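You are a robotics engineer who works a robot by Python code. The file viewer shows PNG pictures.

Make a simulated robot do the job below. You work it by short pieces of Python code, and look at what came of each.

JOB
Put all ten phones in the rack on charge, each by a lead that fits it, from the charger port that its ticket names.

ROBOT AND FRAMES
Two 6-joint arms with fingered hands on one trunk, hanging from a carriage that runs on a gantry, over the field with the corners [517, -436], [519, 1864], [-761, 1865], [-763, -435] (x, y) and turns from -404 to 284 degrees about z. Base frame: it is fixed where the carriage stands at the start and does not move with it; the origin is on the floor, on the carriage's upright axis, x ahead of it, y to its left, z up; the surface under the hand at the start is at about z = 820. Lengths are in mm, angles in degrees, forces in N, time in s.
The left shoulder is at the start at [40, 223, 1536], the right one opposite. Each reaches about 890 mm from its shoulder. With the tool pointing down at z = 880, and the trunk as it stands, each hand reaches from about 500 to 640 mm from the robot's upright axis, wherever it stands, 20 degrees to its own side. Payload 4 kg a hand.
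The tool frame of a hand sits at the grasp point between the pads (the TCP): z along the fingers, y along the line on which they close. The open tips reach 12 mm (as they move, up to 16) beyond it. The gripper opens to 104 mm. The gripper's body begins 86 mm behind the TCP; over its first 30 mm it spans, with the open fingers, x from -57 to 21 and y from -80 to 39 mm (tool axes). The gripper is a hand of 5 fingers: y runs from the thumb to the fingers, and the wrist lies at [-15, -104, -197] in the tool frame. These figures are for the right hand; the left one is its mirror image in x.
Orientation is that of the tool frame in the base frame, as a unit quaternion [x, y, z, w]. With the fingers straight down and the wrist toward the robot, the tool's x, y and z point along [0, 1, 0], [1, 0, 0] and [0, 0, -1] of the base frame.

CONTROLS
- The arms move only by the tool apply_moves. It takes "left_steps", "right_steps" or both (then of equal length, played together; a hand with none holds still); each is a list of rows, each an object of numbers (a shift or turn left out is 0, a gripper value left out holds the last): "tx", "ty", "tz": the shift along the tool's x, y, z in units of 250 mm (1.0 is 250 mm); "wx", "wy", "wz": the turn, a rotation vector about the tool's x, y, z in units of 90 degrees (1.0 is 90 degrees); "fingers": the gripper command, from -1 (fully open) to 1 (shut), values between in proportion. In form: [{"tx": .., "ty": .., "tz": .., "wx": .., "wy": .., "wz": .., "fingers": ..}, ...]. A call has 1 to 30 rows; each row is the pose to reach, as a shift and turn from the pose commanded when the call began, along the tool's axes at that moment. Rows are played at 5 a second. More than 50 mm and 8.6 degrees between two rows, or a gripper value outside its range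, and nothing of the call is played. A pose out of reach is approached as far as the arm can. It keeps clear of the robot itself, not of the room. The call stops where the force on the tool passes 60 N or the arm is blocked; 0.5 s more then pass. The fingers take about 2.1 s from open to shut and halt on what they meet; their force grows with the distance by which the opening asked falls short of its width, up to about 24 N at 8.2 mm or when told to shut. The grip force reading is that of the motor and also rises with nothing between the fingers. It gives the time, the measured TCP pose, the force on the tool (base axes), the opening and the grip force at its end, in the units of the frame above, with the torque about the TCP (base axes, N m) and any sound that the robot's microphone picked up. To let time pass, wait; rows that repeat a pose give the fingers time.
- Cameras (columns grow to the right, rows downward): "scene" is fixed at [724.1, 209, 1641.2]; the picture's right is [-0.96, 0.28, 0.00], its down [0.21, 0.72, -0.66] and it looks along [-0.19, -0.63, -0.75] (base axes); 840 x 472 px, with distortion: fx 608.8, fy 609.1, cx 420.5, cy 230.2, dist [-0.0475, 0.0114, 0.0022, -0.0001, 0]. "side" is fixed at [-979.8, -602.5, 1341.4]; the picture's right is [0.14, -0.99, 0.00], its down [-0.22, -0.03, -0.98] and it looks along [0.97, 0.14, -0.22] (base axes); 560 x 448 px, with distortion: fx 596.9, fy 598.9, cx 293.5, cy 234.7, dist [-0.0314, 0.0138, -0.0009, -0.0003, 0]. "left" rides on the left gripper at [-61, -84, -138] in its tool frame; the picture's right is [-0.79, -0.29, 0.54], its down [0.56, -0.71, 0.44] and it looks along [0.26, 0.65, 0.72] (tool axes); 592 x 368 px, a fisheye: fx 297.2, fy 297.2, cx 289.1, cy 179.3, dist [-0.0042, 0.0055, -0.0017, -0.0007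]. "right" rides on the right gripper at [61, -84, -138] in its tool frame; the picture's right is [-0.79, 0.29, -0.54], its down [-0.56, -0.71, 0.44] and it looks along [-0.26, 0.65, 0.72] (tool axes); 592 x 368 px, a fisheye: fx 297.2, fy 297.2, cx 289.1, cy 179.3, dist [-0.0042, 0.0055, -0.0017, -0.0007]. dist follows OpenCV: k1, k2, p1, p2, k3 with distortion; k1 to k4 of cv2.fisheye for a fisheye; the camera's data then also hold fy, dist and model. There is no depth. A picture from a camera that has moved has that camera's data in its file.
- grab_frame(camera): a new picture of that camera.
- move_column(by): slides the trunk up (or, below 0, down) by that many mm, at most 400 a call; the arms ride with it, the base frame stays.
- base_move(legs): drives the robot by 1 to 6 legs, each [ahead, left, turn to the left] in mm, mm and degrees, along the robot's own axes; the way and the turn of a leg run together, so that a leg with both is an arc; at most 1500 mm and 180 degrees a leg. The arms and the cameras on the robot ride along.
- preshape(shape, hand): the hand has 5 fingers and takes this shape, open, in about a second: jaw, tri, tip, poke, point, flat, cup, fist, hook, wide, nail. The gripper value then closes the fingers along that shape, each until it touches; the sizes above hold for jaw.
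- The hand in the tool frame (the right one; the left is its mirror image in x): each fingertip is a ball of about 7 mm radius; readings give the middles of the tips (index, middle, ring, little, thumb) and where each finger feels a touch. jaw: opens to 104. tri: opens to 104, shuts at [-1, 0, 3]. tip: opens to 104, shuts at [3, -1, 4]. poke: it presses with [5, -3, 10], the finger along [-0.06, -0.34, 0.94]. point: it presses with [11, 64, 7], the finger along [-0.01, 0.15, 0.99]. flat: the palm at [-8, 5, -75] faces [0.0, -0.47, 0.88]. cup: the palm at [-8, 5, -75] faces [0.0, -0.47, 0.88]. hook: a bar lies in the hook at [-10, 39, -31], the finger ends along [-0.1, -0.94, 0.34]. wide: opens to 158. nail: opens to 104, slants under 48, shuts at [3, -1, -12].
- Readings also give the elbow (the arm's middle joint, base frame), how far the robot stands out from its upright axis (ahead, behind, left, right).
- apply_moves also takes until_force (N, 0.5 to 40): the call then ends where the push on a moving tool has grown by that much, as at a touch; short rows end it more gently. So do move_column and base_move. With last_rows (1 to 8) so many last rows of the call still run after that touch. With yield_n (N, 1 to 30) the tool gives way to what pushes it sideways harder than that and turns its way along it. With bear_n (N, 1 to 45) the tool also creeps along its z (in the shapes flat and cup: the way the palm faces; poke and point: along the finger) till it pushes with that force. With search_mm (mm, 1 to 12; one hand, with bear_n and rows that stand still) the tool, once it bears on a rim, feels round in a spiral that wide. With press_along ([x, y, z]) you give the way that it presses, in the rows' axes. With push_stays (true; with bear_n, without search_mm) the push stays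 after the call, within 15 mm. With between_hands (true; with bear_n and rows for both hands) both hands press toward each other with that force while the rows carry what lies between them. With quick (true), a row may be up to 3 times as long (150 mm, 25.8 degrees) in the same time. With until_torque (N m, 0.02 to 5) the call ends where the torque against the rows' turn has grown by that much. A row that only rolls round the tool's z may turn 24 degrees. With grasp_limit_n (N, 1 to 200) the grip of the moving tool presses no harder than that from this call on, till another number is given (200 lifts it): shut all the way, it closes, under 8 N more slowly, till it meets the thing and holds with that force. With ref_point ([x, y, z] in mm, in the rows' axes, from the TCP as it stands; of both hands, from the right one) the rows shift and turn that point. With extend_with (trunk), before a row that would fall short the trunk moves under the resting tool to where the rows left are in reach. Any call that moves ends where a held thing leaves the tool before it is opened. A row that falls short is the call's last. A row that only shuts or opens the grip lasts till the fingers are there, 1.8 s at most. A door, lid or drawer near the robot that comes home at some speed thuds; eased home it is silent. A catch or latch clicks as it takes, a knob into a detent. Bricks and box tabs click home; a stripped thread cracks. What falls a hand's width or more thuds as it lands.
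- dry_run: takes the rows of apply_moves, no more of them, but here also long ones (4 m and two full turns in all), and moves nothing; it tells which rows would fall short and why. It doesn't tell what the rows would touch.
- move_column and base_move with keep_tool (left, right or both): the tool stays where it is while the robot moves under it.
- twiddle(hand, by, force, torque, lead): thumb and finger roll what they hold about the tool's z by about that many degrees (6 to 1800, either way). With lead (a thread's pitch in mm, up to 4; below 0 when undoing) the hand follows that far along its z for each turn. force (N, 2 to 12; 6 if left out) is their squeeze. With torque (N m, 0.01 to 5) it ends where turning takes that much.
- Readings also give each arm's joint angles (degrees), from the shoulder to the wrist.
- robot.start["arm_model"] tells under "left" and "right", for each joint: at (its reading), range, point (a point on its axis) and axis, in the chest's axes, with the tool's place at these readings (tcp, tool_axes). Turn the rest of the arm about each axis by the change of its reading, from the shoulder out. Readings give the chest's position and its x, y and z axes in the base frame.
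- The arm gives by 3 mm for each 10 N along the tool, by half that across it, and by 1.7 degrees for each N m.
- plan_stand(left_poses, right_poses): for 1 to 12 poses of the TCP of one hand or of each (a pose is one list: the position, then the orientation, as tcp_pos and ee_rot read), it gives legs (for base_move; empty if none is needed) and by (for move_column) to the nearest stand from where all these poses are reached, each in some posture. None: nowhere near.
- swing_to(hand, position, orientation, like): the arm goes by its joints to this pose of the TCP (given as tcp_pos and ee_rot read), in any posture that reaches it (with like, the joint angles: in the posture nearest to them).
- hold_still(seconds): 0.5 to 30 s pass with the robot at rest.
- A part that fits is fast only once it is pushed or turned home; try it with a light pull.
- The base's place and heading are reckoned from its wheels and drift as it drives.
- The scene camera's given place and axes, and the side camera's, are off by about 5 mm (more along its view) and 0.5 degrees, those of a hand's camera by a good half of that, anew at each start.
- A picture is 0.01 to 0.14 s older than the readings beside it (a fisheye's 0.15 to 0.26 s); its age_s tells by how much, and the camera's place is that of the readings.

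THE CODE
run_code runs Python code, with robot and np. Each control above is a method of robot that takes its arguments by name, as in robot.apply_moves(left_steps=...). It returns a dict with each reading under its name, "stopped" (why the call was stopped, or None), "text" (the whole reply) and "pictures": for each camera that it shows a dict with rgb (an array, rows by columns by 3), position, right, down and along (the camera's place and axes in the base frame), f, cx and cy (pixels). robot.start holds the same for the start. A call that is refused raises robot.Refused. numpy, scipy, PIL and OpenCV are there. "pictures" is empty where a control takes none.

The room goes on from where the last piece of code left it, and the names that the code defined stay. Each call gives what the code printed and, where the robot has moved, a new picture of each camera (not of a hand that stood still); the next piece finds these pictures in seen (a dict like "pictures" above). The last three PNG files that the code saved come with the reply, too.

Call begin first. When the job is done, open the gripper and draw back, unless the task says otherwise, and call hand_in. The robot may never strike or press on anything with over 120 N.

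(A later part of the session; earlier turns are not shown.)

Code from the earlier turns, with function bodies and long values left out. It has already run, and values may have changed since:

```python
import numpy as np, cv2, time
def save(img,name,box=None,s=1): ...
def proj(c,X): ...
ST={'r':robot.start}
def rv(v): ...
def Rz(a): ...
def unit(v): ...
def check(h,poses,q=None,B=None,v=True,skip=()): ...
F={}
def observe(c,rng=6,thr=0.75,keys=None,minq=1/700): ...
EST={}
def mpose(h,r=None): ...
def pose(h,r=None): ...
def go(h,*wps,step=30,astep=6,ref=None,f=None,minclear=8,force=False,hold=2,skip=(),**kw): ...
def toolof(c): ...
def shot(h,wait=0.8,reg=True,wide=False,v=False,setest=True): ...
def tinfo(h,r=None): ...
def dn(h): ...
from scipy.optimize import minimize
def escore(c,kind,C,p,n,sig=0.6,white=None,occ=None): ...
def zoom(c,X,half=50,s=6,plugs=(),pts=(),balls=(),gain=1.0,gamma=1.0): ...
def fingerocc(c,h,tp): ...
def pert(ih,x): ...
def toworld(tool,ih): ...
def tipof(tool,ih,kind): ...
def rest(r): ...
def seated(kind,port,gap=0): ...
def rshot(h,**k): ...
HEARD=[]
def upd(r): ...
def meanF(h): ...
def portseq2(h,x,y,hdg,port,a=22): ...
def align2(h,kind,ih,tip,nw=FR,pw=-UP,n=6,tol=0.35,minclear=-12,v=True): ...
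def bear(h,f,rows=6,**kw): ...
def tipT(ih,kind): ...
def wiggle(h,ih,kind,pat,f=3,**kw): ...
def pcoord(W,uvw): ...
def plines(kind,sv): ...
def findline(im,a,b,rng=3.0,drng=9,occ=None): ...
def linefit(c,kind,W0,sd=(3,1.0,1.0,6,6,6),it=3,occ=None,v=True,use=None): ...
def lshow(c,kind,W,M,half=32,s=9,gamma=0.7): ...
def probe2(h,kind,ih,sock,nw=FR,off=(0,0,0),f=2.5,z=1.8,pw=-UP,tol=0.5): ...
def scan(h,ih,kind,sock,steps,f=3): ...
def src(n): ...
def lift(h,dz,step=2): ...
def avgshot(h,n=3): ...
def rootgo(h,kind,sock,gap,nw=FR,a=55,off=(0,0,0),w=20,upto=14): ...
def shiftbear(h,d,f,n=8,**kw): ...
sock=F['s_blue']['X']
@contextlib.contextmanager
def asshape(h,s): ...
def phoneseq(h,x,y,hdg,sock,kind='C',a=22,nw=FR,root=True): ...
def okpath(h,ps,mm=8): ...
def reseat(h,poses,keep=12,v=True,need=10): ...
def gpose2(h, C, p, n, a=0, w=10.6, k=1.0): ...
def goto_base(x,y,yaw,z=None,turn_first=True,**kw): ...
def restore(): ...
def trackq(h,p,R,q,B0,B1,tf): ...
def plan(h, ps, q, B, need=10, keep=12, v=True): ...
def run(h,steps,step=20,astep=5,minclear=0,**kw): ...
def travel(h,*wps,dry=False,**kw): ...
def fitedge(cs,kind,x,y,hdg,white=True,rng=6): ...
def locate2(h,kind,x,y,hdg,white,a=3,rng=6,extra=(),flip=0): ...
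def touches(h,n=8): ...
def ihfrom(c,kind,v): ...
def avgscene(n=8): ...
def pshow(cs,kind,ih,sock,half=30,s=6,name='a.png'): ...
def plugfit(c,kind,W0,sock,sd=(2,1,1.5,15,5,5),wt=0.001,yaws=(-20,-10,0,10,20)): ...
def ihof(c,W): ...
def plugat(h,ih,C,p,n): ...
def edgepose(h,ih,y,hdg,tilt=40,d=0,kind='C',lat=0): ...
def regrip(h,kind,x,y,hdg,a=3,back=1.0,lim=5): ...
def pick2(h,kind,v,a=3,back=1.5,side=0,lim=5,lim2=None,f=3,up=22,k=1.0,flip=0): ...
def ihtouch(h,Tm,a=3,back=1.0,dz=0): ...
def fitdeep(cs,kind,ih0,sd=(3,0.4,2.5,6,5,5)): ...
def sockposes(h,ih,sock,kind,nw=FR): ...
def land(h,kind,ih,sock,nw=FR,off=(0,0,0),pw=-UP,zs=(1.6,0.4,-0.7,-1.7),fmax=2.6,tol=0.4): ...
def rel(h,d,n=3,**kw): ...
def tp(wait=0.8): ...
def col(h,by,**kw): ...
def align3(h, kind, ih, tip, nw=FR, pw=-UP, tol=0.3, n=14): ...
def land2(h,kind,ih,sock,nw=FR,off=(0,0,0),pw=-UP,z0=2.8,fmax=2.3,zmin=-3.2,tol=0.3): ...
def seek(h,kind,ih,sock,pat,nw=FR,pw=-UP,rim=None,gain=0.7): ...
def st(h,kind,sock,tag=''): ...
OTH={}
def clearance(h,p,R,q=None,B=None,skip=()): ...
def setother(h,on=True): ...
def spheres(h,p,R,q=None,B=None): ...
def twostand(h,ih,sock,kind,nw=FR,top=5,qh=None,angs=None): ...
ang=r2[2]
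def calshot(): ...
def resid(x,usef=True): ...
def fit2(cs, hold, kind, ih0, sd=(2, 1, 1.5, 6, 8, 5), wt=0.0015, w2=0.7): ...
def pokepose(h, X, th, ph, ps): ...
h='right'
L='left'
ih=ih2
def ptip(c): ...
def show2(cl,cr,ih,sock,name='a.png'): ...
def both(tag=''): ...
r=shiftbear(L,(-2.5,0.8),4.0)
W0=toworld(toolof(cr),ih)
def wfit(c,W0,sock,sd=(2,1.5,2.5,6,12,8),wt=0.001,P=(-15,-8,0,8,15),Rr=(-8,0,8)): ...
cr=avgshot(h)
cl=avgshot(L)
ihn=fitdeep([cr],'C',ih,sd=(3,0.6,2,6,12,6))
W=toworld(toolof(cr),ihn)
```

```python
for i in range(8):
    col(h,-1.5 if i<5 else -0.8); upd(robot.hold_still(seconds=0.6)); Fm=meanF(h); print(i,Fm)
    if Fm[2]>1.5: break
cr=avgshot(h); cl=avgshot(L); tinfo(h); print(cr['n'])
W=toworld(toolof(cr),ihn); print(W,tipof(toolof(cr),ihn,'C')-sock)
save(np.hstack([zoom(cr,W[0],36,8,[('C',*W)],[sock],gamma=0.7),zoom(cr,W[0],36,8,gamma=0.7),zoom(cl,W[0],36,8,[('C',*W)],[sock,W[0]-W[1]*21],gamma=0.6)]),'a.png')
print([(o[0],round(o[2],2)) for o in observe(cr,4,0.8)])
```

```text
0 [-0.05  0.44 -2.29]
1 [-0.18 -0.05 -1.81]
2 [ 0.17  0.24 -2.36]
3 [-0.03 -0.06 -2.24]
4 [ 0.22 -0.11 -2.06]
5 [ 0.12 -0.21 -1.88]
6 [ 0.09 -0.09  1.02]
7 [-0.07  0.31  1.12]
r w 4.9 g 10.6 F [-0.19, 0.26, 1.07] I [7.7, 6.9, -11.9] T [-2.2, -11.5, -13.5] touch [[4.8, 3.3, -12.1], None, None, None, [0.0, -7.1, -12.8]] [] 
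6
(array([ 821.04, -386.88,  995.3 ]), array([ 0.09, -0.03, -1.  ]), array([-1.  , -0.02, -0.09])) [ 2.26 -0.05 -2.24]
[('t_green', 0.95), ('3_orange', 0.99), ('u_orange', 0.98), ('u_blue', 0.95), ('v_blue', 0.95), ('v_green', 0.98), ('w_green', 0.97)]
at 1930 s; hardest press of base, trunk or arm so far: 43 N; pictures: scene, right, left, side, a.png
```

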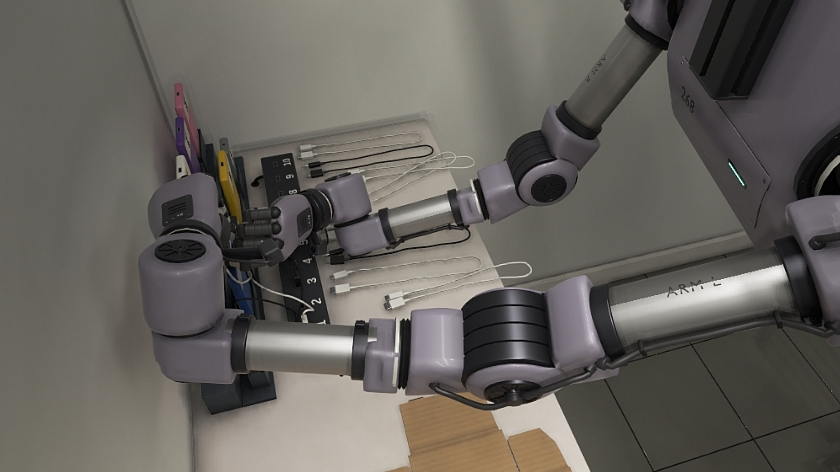

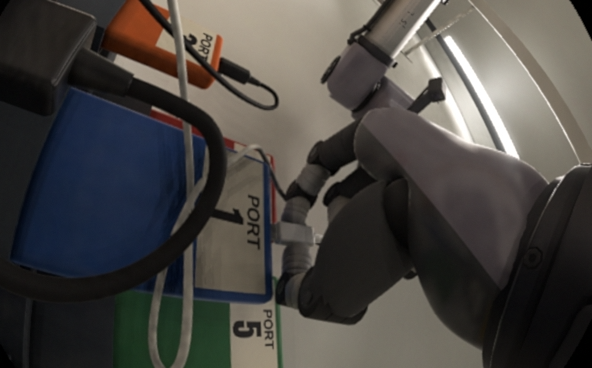

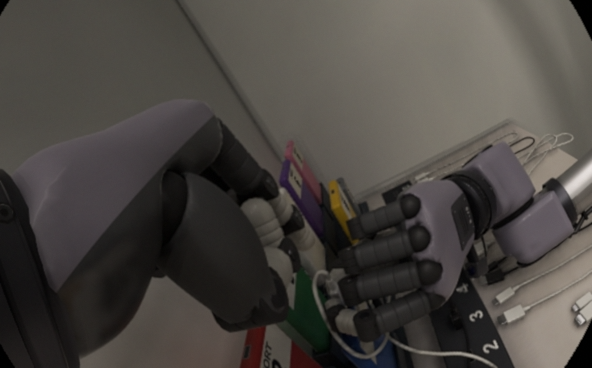

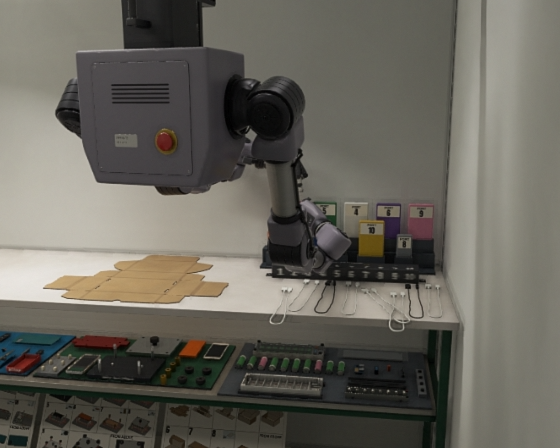

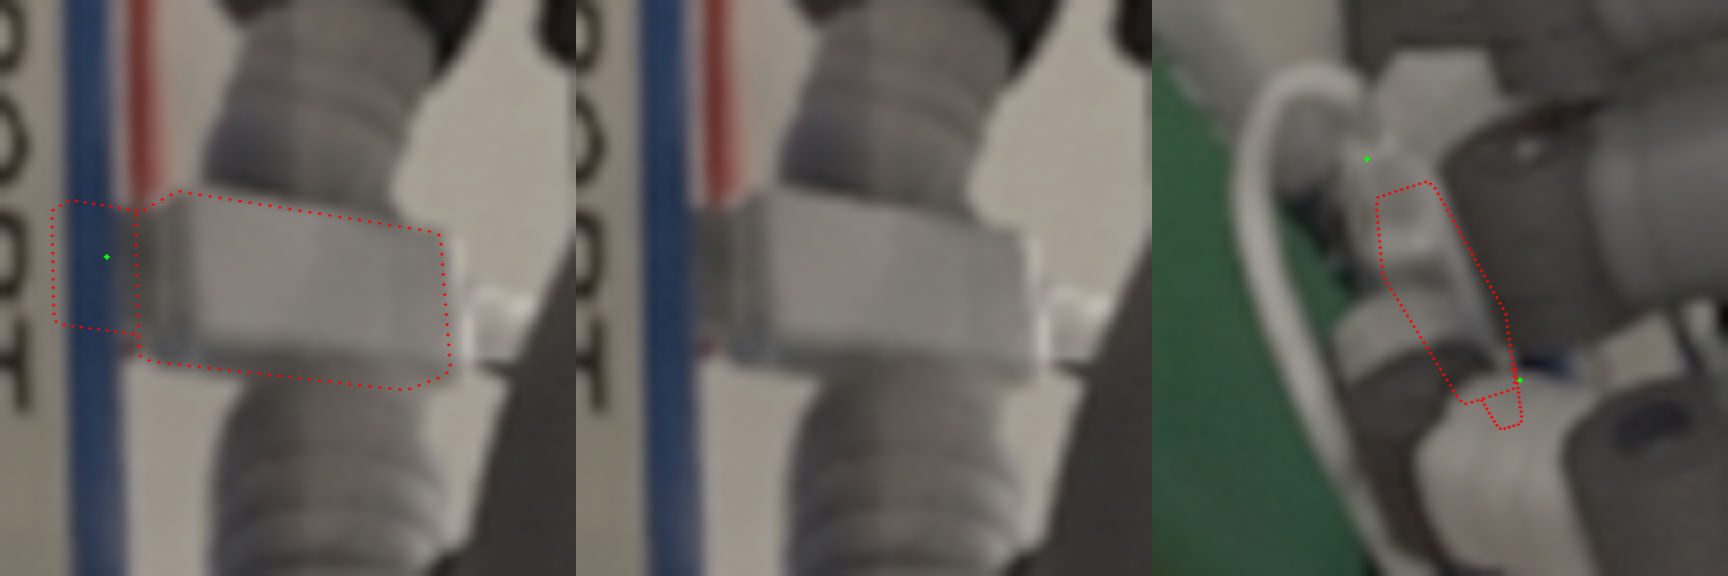

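```python
print(src('observe')); print(src('fingers'))
for o in observe(cr,4,0.8): print(o[0],np.round(o[1]-proj(cr,F[o[0]]['X']),2))
for lim in (14,17,20):
    r=upd(robot.apply_moves(right_steps=[{'fingers':1.0}]*6,grasp_limit_n=lim,bear_n=2,press_along=dn(h))); EST[h]=None; tinfo(h); print(rest(r))
    if ST['r']['right_grip_width']<3: break
cr=avgshot(h); W=toworld(toolof(cr),ihn); print(tipof(toolof(cr),ihn,'C')-sock)
save(np.hstack([zoom(cr,W[0],36,8,[('C',*W)],[sock],gamma=0.7),zoom(cr,W[0],36,8,gamma=0.7)]),'a.png')
```

```text
#17 def observe(c,rng=6,thr=0.75,keys=None,minq=1/700):
    out=[]
    for k,f in F.items():
        if keys is not None and k not in keys: continue
        if not visible(c,f['X'],f['n']) or quality(c,f)<minq or occluded(c,f['X'],k[2:]): continue
        uv,sc=matchf(c,f,rng)
        if sc>thr: out.append((k,uv,sc))
    return out

#4 def fingers(h,f,n=1,**kw):
    return upd(robot.apply_moves(**{h+'_steps':[{'fingers':float(f)}]*n},**kw))

t_green [-0.02 -0.04]
3_orange [ 1.4  -1.01]
u_orange [ 0.18 -0.01]
u_blue [-0.46  0.63]
v_blue [-0.31  0.08]
v_green [0.   0.02]
w_green [0.09 0.03]
r w 4.1 g 13.7 F [-0.05, 0.67, 1.81] I [7.7, 6.9, -11.9] T [-2.2, -11.5, -13.5] touch [[5.2, 2.9, -11.9], None, None, None, [-0.1, -7.6, -13.4]] [] 
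['hardest press of base, trunk or arm so far: 43 N', 'stops so far: 1']
r w 3.6 g 16.9 F [-0.03, 0.9, 1.79] I [7.7, 6.9, -11.9] T [-2.9, -11.1, -14.1] touch [[5.0, 4.7, -11.3], None, None, None, [-0.2, -7.0, -12.5]] [] 
['hardest press of base, trunk or arm so far: 43 N', 'stops so far: 1']
r w 3.1 g 20.2 F [-0.08, 1.25, 1.54] I [7.7, 6.9, -11.9] T [-2.9, -11.0, -12.7] touch [[5.0, 4.0, -12.7], None, None, None, [-0.9, -6.5, -13.1]] [] 
['hardest press of base, trunk or arm so far: 43 N', 'stops so far: 1']
[ 1.79  0.26 -2.99]
at 1935 s; hardest press of base, trunk or arm so far: 43 N; pictures: scene, side, a.png
```

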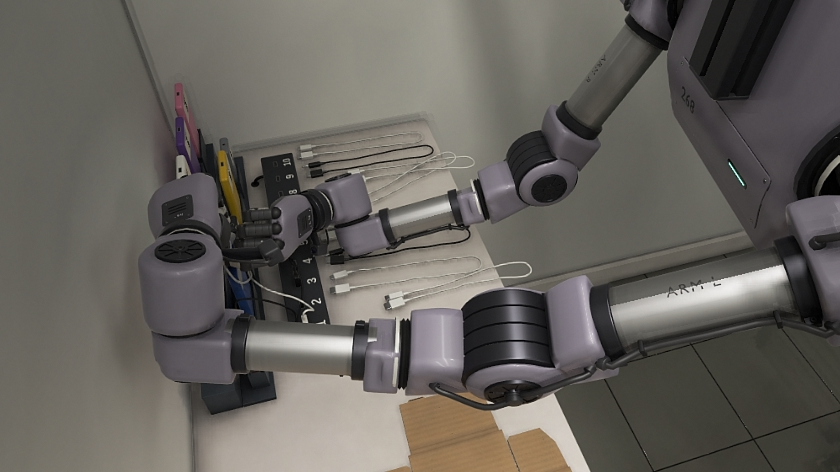

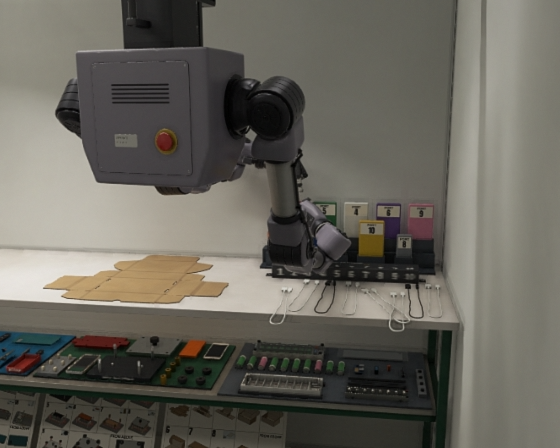

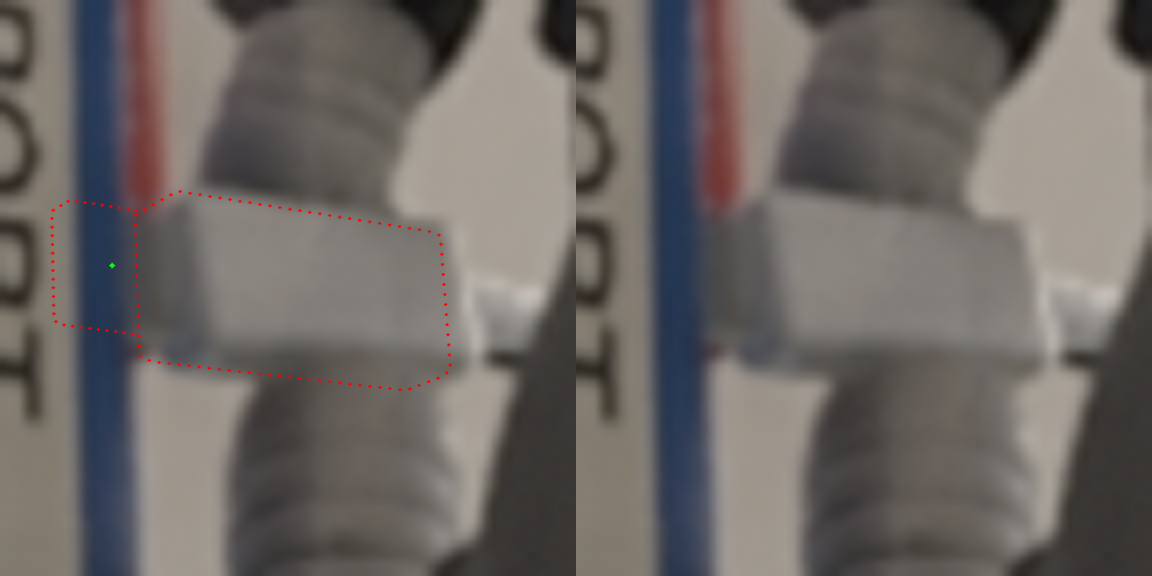

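```python
def pstate(tag=''):
    c_=rshot(h,wait=0.6); Fm=meanF(h); m=np.mean(c_['tips'],0)-sock; print(tag,'pinch',np.round(m,1),'F',np.round(Fm,1),'w',ST['r'][h+'_grip_width'],'g',ST['r'][h+'_grip_force'],'T',ST['r'][h+'_fingertips'][4],c_['n']); return c_,m,Fm
def turnbear(h,d,w,f,n=8,piv=None,**kw):
    # shift by d and turn by w (base axes, degrees) about the pinch, while bearing down with f
    p,R=pose(h); t_=np.array(ST['r'][h+'_fingertips']); o=(t_[0]+t_[4])/2 if piv is None else R.T@(piv-p); rows=[]
    for k in range(n):
        s_=min(1,(k+1)/(n/2)); t=R.T@np.array([d[0],d[1],0.])*s_/250; w_=R.T@np.array(w,float)*s_/90
        rows.append(dict(tx=float(t[0]),ty=float(t[1]),tz=float(t[2]),wx=float(w_[0]),wy=float(w_[1]),wz=float(w_[2])))
    r=upd(robot.apply_moves(**{h+'_steps':rows},bear_n=f,press_along=dn(h),ref_point=[float(x) for x in o],**kw)); EST[h]=None; return r
c0_,m,Fm=pstate('0')
turnbear(h,(0,-0.6),(4,0,0),3); c1_,m,Fm=pstate('1')
turnbear(h,(0,0),(0,0,0),5.5); c2_,m,Fm=pstate('2')
save(np.hstack([zoom(c_,sock+[0,0,15],36,7,[('C',*seated('C',sock,4.5))],[sock],gamma=0.7) for c_ in (c0_,c1_,c2_)]),'a.png'); print(src('seated')); print(src('gapfit'))
```

```text
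0 pinch [ 1.3  1.1 17. ] F [-0.7  1.   1. ] w 3.1 g 20.0 T [-2.9, -11.0, -12.7] 6
1 pinch [ 1.9 -0.6 16.2] F [-0.5  1.1  2.9] w 2.8 g 19.8 T [-2.9, -11.0, -12.7] 4
2 pinch [ 0.9 -0.1 16.5] F [-0.5  1.   4.6] w 2.7 g 19.8 T [-4.1, -10.0, -14.4] 3
Traceback (most recent call last):
  File "code233", line 13, in <module>
    save(np.hstack([zoom(c_,sock+[0,0,15],36,7,[('C',*seated('C',sock,4.5))],[sock],gamma=0.7) for c_ in (c0_,c1_,c2_)]),'a.png'); print(src('seated')); print(src('gapfit'))
                    ~~~~^^^^^^^^^^^^^^^^^^^^^^^^^^^^^^^^^^^^^^^^^^^^^^^^^^^^^^^^^^^^^^^^^^^^^^
  File "code30", line 4, in plugpts
    d=PL[kind]; p=unit(p); n=unit(np.array(n,float)-p*(p@np.array(n,float))); s=np.cross(n,p); C=np.array(C,float)
                                                                                                 ~~~~~~~~^^^^^^^^^
ValueError: could not convert string to float: 'C'
at 1940 s; hardest press of base, trunk or arm so far: 43 N; pictures: scene, right, side
```

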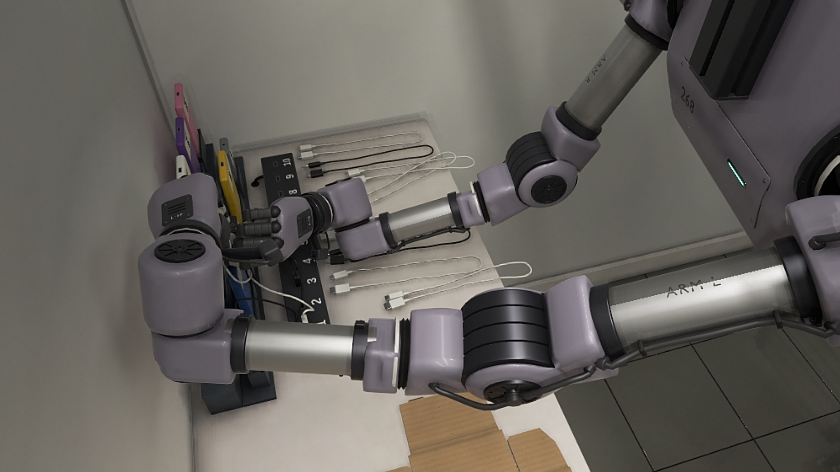

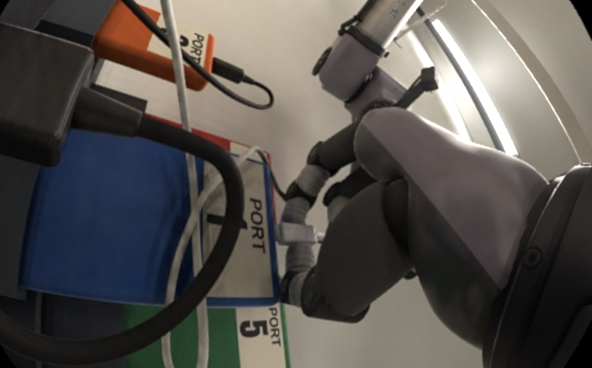

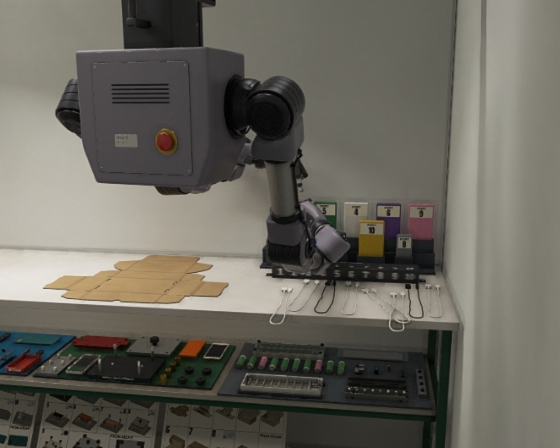

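```python
print(src('seated')); print(src('gapfit')); print(c2_['position'])
save(np.hstack([zoom(c_,sock+[0,0,15],36,7,[seated('C',sock,4.5)],[sock],gamma=0.7) for c_ in (c0_,c1_,c2_)]),'a.png')
```

```text
#47 def seated(kind,port,gap=0): return (kind,port+[0,0,PL[kind]['L']/2+gap],-UP,FR)

#47 def gapfit(c,kind,port,white=None):
    gs=np.arange(-1,12,0.25); s_=[escore(c,kind,*seated(kind,port,g)[1:],0.6,white,occ=lambda pts:np.linalg.norm(pts-proj(c,port+[0,0,-4]),axis=1)<0) for g in gs]; return gs[int(np.argmax(s_))]

[ 706.5  -431.99  889.72]
at 1940 s; hardest press of base, trunk or arm so far: 43 N; pictures: a.png
```

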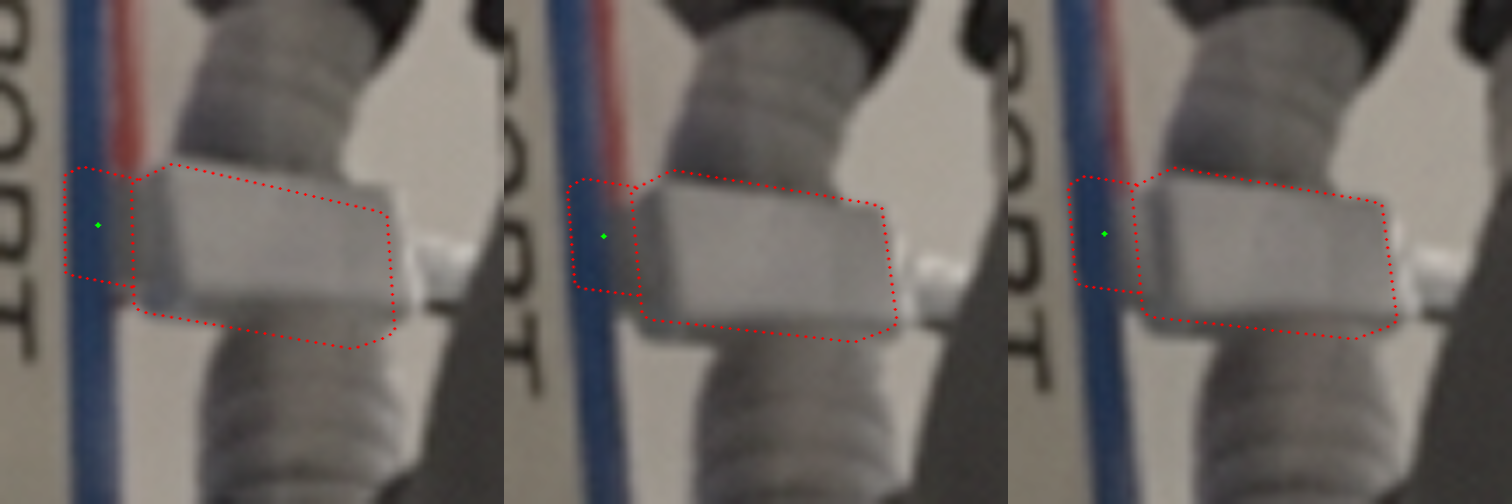

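```python
cs=[]; n0=len(HEARD)
for f_ in (7,9,11):
    turnbear(h,(0,0),(0,0,0),f_); c_,m,Fm=pstate(str(f_)); cs.append(c_)
    if len(HEARD)>n0 or ST['r'][h+'_grip_width']<1.5 or Fm[2]<f_-3: break
save(np.hstack([zoom(c_,sock+[0,0,15],36,7,[seated('C',sock,4.5)],[sock],gamma=0.7) for c_ in cs]),'a.png')
```

```text
7 pinch [ 1.4  0.2 16.3] F [-0.3  2.2  6.6] w 2.7 g 19.3 T [-4.1, -10.0, -14.4] 4
9 pinch [ 2.  -0.1 15.5] F [-0.5  1.9  8.1] w 2.6 g 19.8 T [-4.1, -10.0, -14.4] 4
11 pinch [ 6.5 -1.2 18.9] F [-0.4  2.2 10.2] w 2.1 g 19.9 T [-5.5, -8.8, -14.3] 3
at 1947 s; hardest press of base, trunk or arm so far: 43 N; pictures: scene, side, a.png
```

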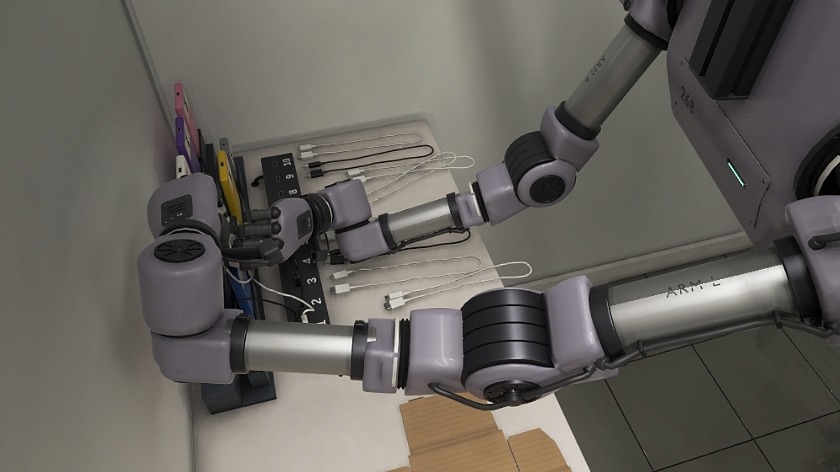

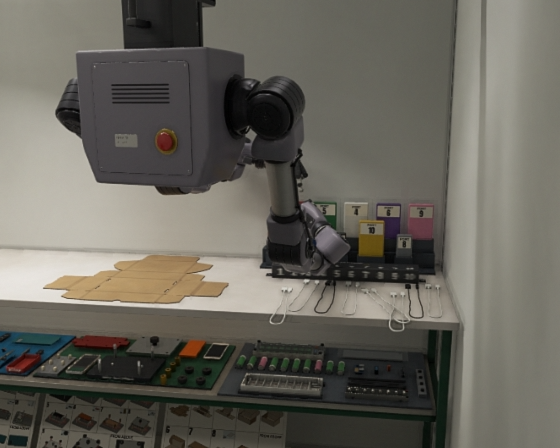

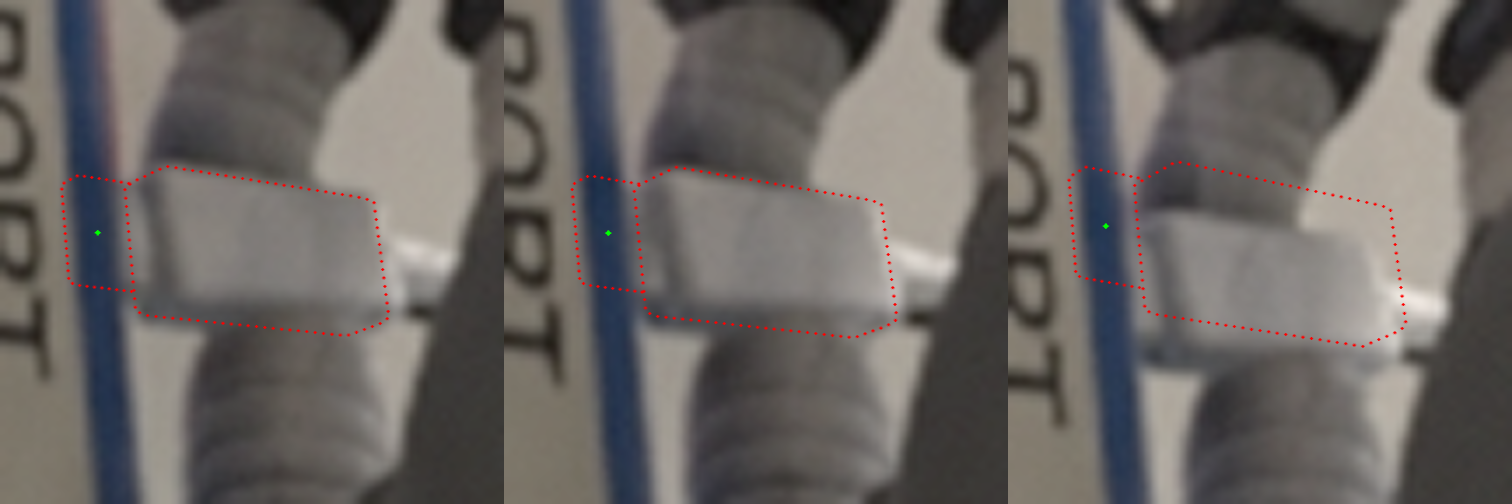

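```python
turnbear(h,(0,0),(0,0,0),3); c_=avgshot(h); tinfo(h); print(c_['n'],toolof(c_)[0]-mpose(h)[0],np.mean(c_['tips'],0)-sock)
print([(o[0],round(o[2],2),np.round(o[1]-proj(c_,F[o[0]]['X']),1).tolist()) for o in observe(c_,4,0.7)])
W=plugfit(c_,'C',seated('C',sock,4.5)[1:],sock,sd=(2,1.5,1.5,20,6,6),yaws=(-30,-20,-10,0,10,20,30))
cl=avgshot(L)
save(np.hstack([zoom(c_,W[0],36,8,[('C',*W)],[sock],gamma=0.7),zoom(c_,W[0],36,8,gamma=0.7),zoom(cl,W[0],24,12,gamma=0.6)]),'a.png')
```

```text
r w 2.3 g 19.8 F [-0.01, 1.29, 2.84] I [6.9, 8.2, -11.6] T [-4.1, -9.6, -14.1] touch [[5.3, 4.6, -12.3], None, None, None, [-2.3, -6.4, -13.4]] [] 
6 [-1.54  0.68 -2.13] [ 0.09  0.7  15.59]
[('t_green', 0.96, [0.1, -0.0]), ('3_orange', 0.98, [0.1, -0.0]), ('u_orange', 0.98, [-0.2, -0.1]), ('0_blue', 0.79, [-0.6, 2.1]), ('v_blue', 0.83, [0.1, 0.1]), ('w_green', 0.98, [-0.1, -0.1])]
  plug tip [ 0.78 -0.27 -2.73] axis [ 0.03 -0.06 -1.  ] yaw 6.7 x [ 0.27 -0.91 -0.31 -6.62  1.24  3.78] score 0.103
at 1951 s; hardest press of base, trunk or arm so far: 43 N; pictures: scene, side, a.png
```

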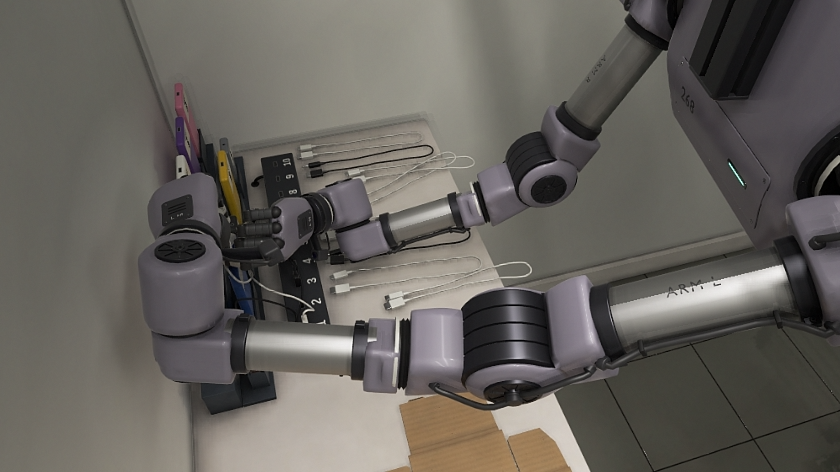

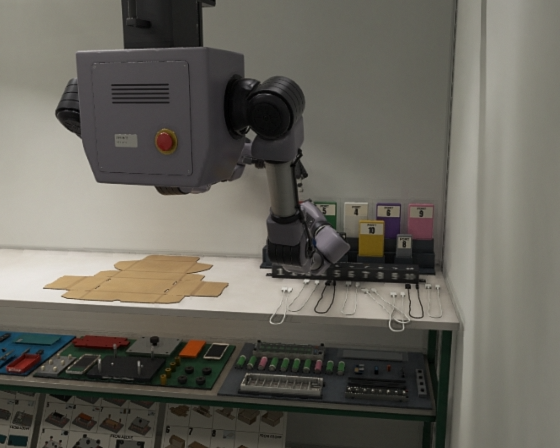

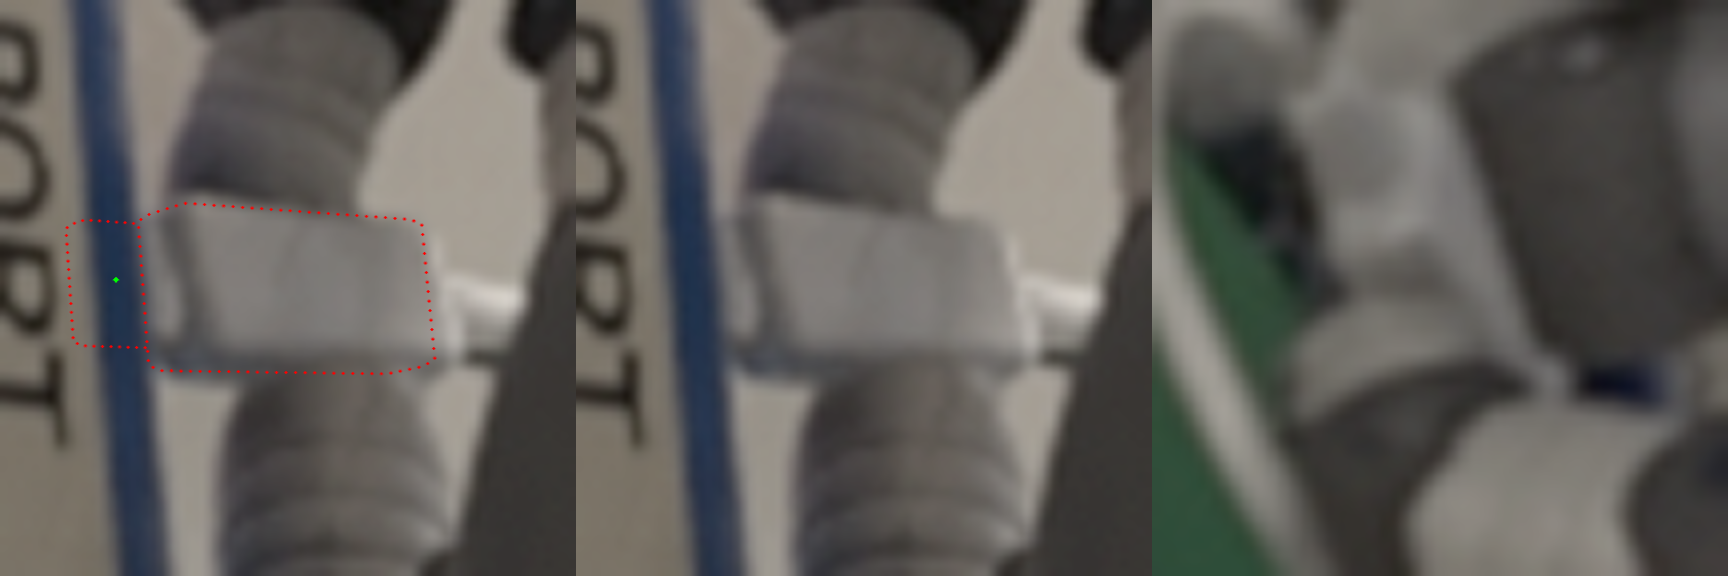

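```python
p_,R_=pose(h); piv=np.mean(c_['tips'],0)
OTH['right']=None; setother('right',True)
check(h,[(piv+Rz(a)@(p_-piv),Rz(a)@R_) for a in (4,8,12,16)])
turnbear(h,(0,0),(0,0,11),3,n=10); c1_,m,Fm=pstate('yaw')
turnbear(h,(0,0),(0,0,0),6); c2_,m,Fm=pstate('6')
save(np.hstack([zoom(c_,sock+[0,0,15],36,8,[seated('C',sock,4.5)],[sock],gamma=0.7) for c_ in (c1_,c2_)]),'a.png')
```

```text
{'n': 4, 'bad': None, 'margin': 21, 'jump': 5, 'clear': (-8.9, 'charger', 4, 1), 'q': array([ 29.,   1.,   0.,  37., -56.,  75., -15.])}
yaw pinch [ 0.9  0.1 16.8] F [-0.7  1.5  3.6] w 1.7 g 19.7 T [-4.1, -9.6, -14.1] 4
6 pinch [ 1.4  0.4 16.9] F [-1.8  1.6  5.7] w 1.5 g 19.4 T [-4.7, -9.0, -13.4] 4
at 1956 s; hardest press of base, trunk or arm so far: 43 N; pictures: scene, right, side, a.png
```

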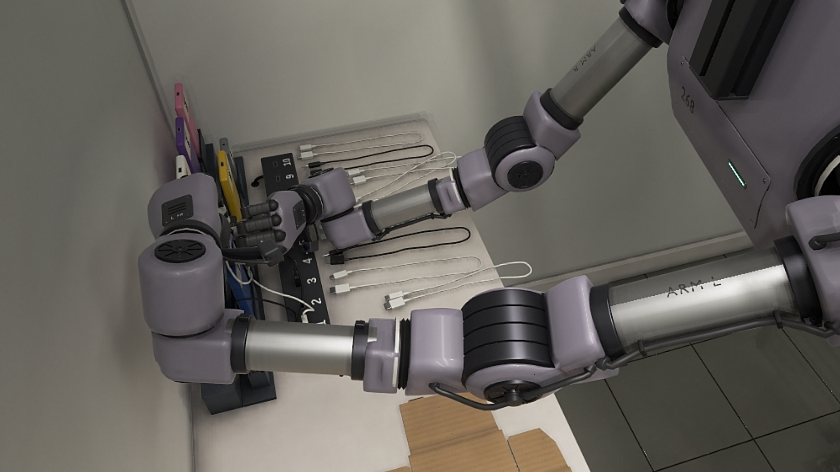

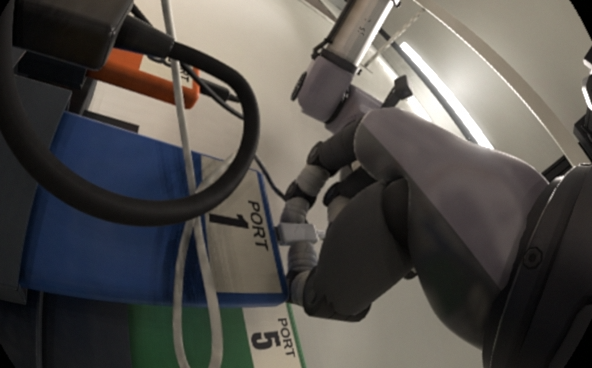

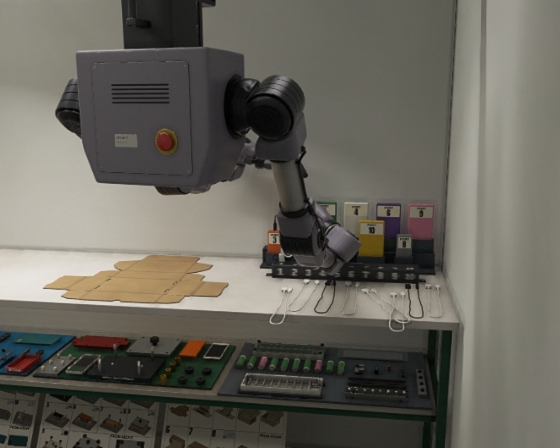

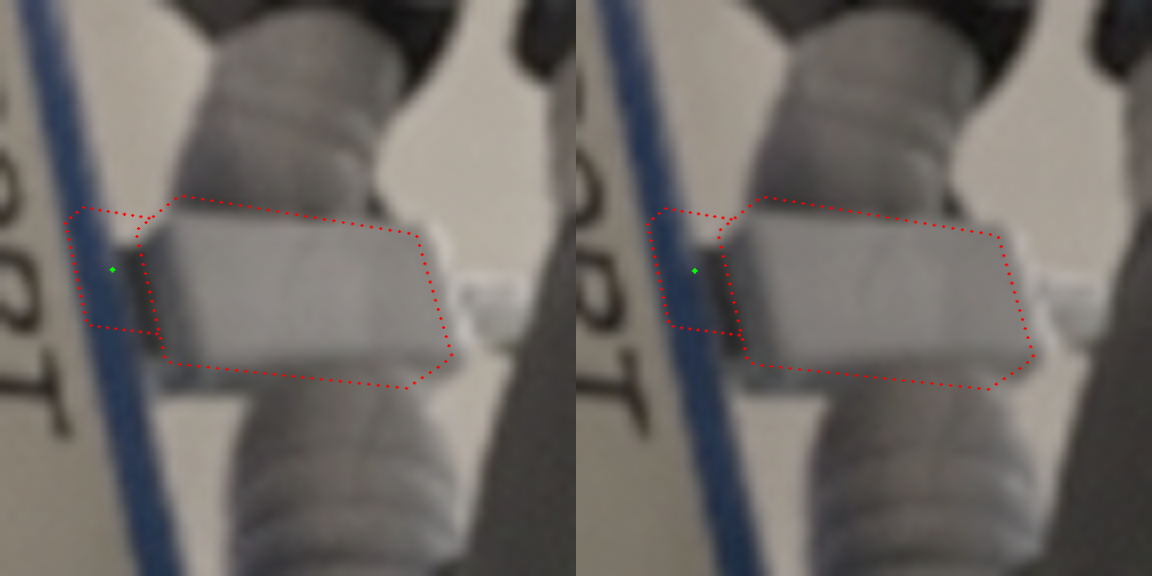

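```python
r=upd(robot.hold_still(seconds=1)); print({k:v for k,v in r.items() if k.startswith('right') and ('torque' in k or 'force' in k)})
p_,R_=pose(h); print(p_, c2_['position'], R_@np.array([66,-92,-148.])+p_)
c_=shot('side',wait=0); save(zoom(c_,c2_['position'],40,10,gamma=0.7),'a.png')
```

```text
{'right_contact_force': [-0.4, 1.9, 6.1], 'right_mean force': [-1.72, 1.56, 5.57], 'right_grip_force': 19.8}
[ 833.46 -385.23  998.68] [ 716.69 -453.01  888.3 ] [ 709.46 -458.8   880.62]
at 1957 s; hardest press of base, trunk or arm so far: 43 N; pictures: scene, side, a.png
```

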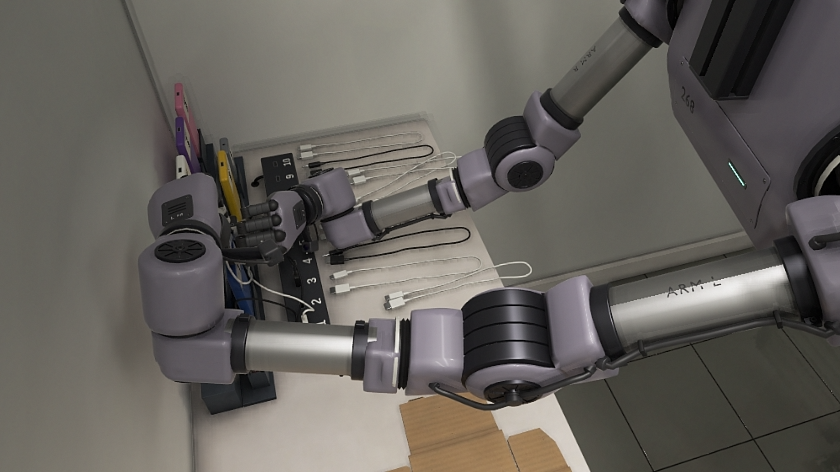

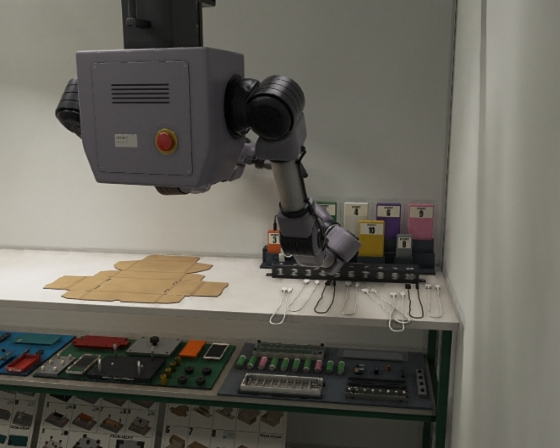

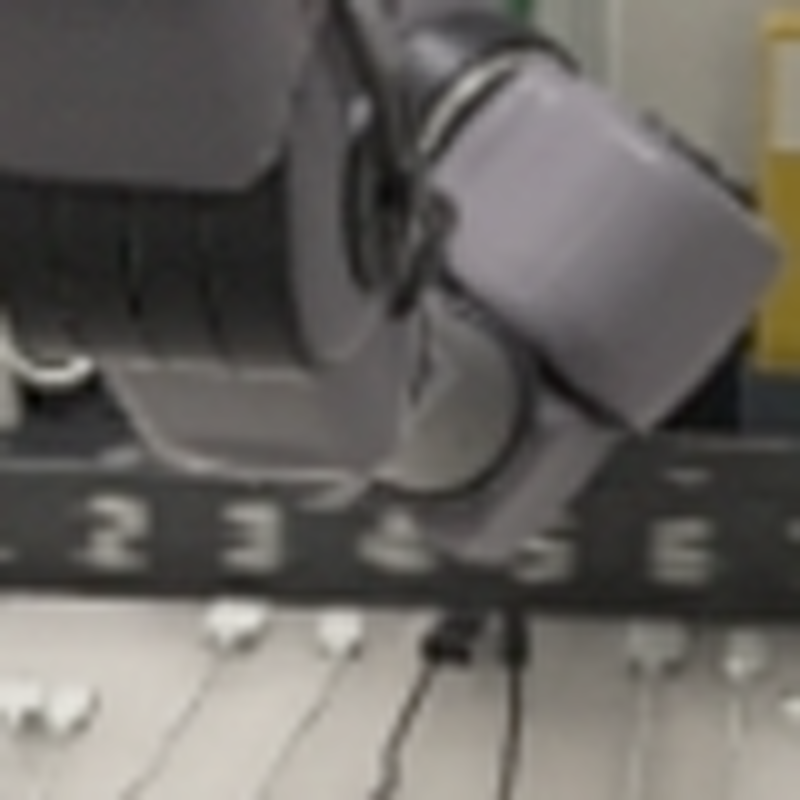

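```python
print(r['text']); print([k for k in r])
```

```text
time_s: 1957.0
left_tcp_pos: [817.8, -367.1, 1070.5]
left_ee_rot: [0.965, 0.043, -0.052, 0.255]
left_contact_force: [-0.2, -0.6, -0.4]
left_mean force: [-0.3, 0.01, 0.08]
left_moment: [0.0, 0.01, -0.01]
left_grip_width: 0.3
left_grip_force: 0.1
left_shape: poke
left_fingertips: [[-4.3, -0.7, 3.6], [9.4, -3.2, -47.6], [26.2, -6.6, -54.9], [41.3, -10.0, -62.4], [-5.7, -2.8, -41.2]]
left_joint angles: [51.6, -9.0, 0.0, 42.9, -121.0, 76.5, 109.1]
left_elbow: [552.8, -59.4, 1134.5]
right_tcp_pos: [835.2, -385.0, 1000.0]
right_ee_rot: [0.103, 0.654, 0.24, 0.71]
right_contact_force: [-0.4, 1.9, 6.1]
right_mean force: [-1.72, 1.56, 5.57]
right_moment: [-0.07, 0.11, -0.12]
right_grip_width: 1.5
right_grip_force: 19.8
right_shape: nail
right_fingertips: [[6.8, 8.8, -10.6], [-9.3, -1.5, -59.1], [-27.5, -4.1, -66.2], [-42.8, -6.9, -70.5], [-4.7, -9.0, -13.4]]
right_touch: [[5.2, 3.7, -12.6], -, -, -, [-1.5, -5.4, -13.5]]
right_joint angles: [26.0, 0.0, 0.0, 43.7, -54.8, 68.4, -15.7]
right_elbow: [376.2, -427.9, 1029.0]
trunk travel left (down, up): [-498.0, 302.0]
robot x, y, heading: [200.4, -169.1, -10.1]
stands out: [705.0, 94.0, 287.0, 315.0]
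chest position: [203.1, -169.6, 1324.6]
chest axes: [[0.9844, -0.1762, 0.0001], [0.1762, 0.9844, 0.0001], [-0.0002, -0.0001, 1.0]]
hardest press of base, trunk or arm so far: 43 N
stops so far: 1
['stopped', 'text', 'time_s', 'left_tcp_pos', 'left_ee_rot', 'left_contact_force', 'left_mean force', 'left_moment', 'left_grip_width', 'left_grip_force', 'left_shape', 'left_fingertips', 'left_joint angles', 'left_elbow', 'right_tcp_pos', 'right_ee_rot', 'right_contact_force', 'right_mean force', 'right_moment', 'right_grip_width', 'right_grip_force', 'right_shape', 'right_fingertips', 'right_touch', 'right_joint angles', 'right_elbow', 'trunk travel left (down, up)', 'robot x, y, heading', 'stands out', 'chest position', 'chest axes', 'hardest press of base, trunk or arm so far', 'stops so far', 'pictures']
at 1957 s; hardest press of base, trunk or arm so far: 43 N; pictures: none, as the robot has not moved
```

```python
def moment(h,X,n=3):
    Ms=[]
    for i in range(n):
        r=upd(robot.hold_still(seconds=0.5)); Fm=meanF(h); Ms.append(np.array(r[h+'_moment'])*1000+np.cross(pose(h)[0]-X,Fm))
    return np.mean(Ms,0)
def pstate(tag='',n=2):
    M=moment(h,sock,n); Fm=meanF(h); c_=rshot(h,wait=0); m=np.mean(c_['tips'],0)-sock
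    print(tag,'pinch',np.round(m,1),'F',np.round(Fm,1),'M',np.round(M),'w',ST['r'][h+'_grip_width'],'g',ST['r'][h+'_grip_force'],'T',ST['r'][h+'_fingertips'][4],c_['n']); return c_,m,Fm
turnbear(h,(0,0),(0,0,0),2.5); pstate('un')
turnbear(h,(0,0),(-4,0,-11),2.5,n=10); c1_,m,Fm=pstate('back')
p_,R_=pose(h); piv=np.mean(c1_['tips'],0); setother('right',True)
for a in (10,20,30,40):
    o=check(h,[(piv+rv([0,a*k,0])@(p_-piv),rv([0,a*k,0])@R_) for k in (0.25,0.5,0.75,1)],v=False); print(a,o, clearance(h,piv+rv([0,a,0])@(p_-piv),rv([0,a,0])@R_))
save(np.hstack([zoom(c_,sock+[0,-10,15],60,6,[seated('C',sock,4.5)],[sock],gamma=0.7) for c_ in (c2_,c1_)]),'a.png')
```

```text
un pinch [ 1.3 -0.9 16.9] F [-1.1  0.4  2. ] M [-37.  20. -71.] w 1.5 g 19.8 T [-5.5, -10.2, -13.7] 4
back pinch [ 1.4  0.7 15.7] F [-0.5  1.8  3.2] M [-6. -7. 43.] w 1.5 g 20.1 T [-3.9, -10.0, -12.7] 6
10 {'n': 4, 'bad': None, 'margin': 20, 'jump': 5, 'clear': (-4.7, 'blue', 10, 0), 'q': array([ 17.,  -2.,   0.,  64., -67.,  46.,  -2.])} (-2.7, 'blue', 10)
20 {'n': 4, 'bad': None, 'margin': 20, 'jump': 11, 'clear': (-4.0, 'blue', 10, 0), 'q': array([ 17.,  -0.,   0.,  69., -82.,  42.,  19.])} (0.1, 'blue', 10)
30 {'n': 4, 'bad': None, 'margin': 21, 'jump': 17, 'clear': (-3.3, 'blue', 10, 0), 'q': array([ 18.,   2.,   0.,  73., -98.,  43.,  41.])} (2.8, 'blue', 10)
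40 {'n': 4, 'bad': None, 'margin': 21, 'jump': 23, 'clear': (-2.7, 'blue', 10, 0), 'q': array([  21.,    4.,    0.,   76., -113.,   49.,   61.])} (1.8, 'hand7', 13)
at 1963 s; hardest press of base, trunk or arm so far: 43 N; pictures: scene, right, side, a.png
```

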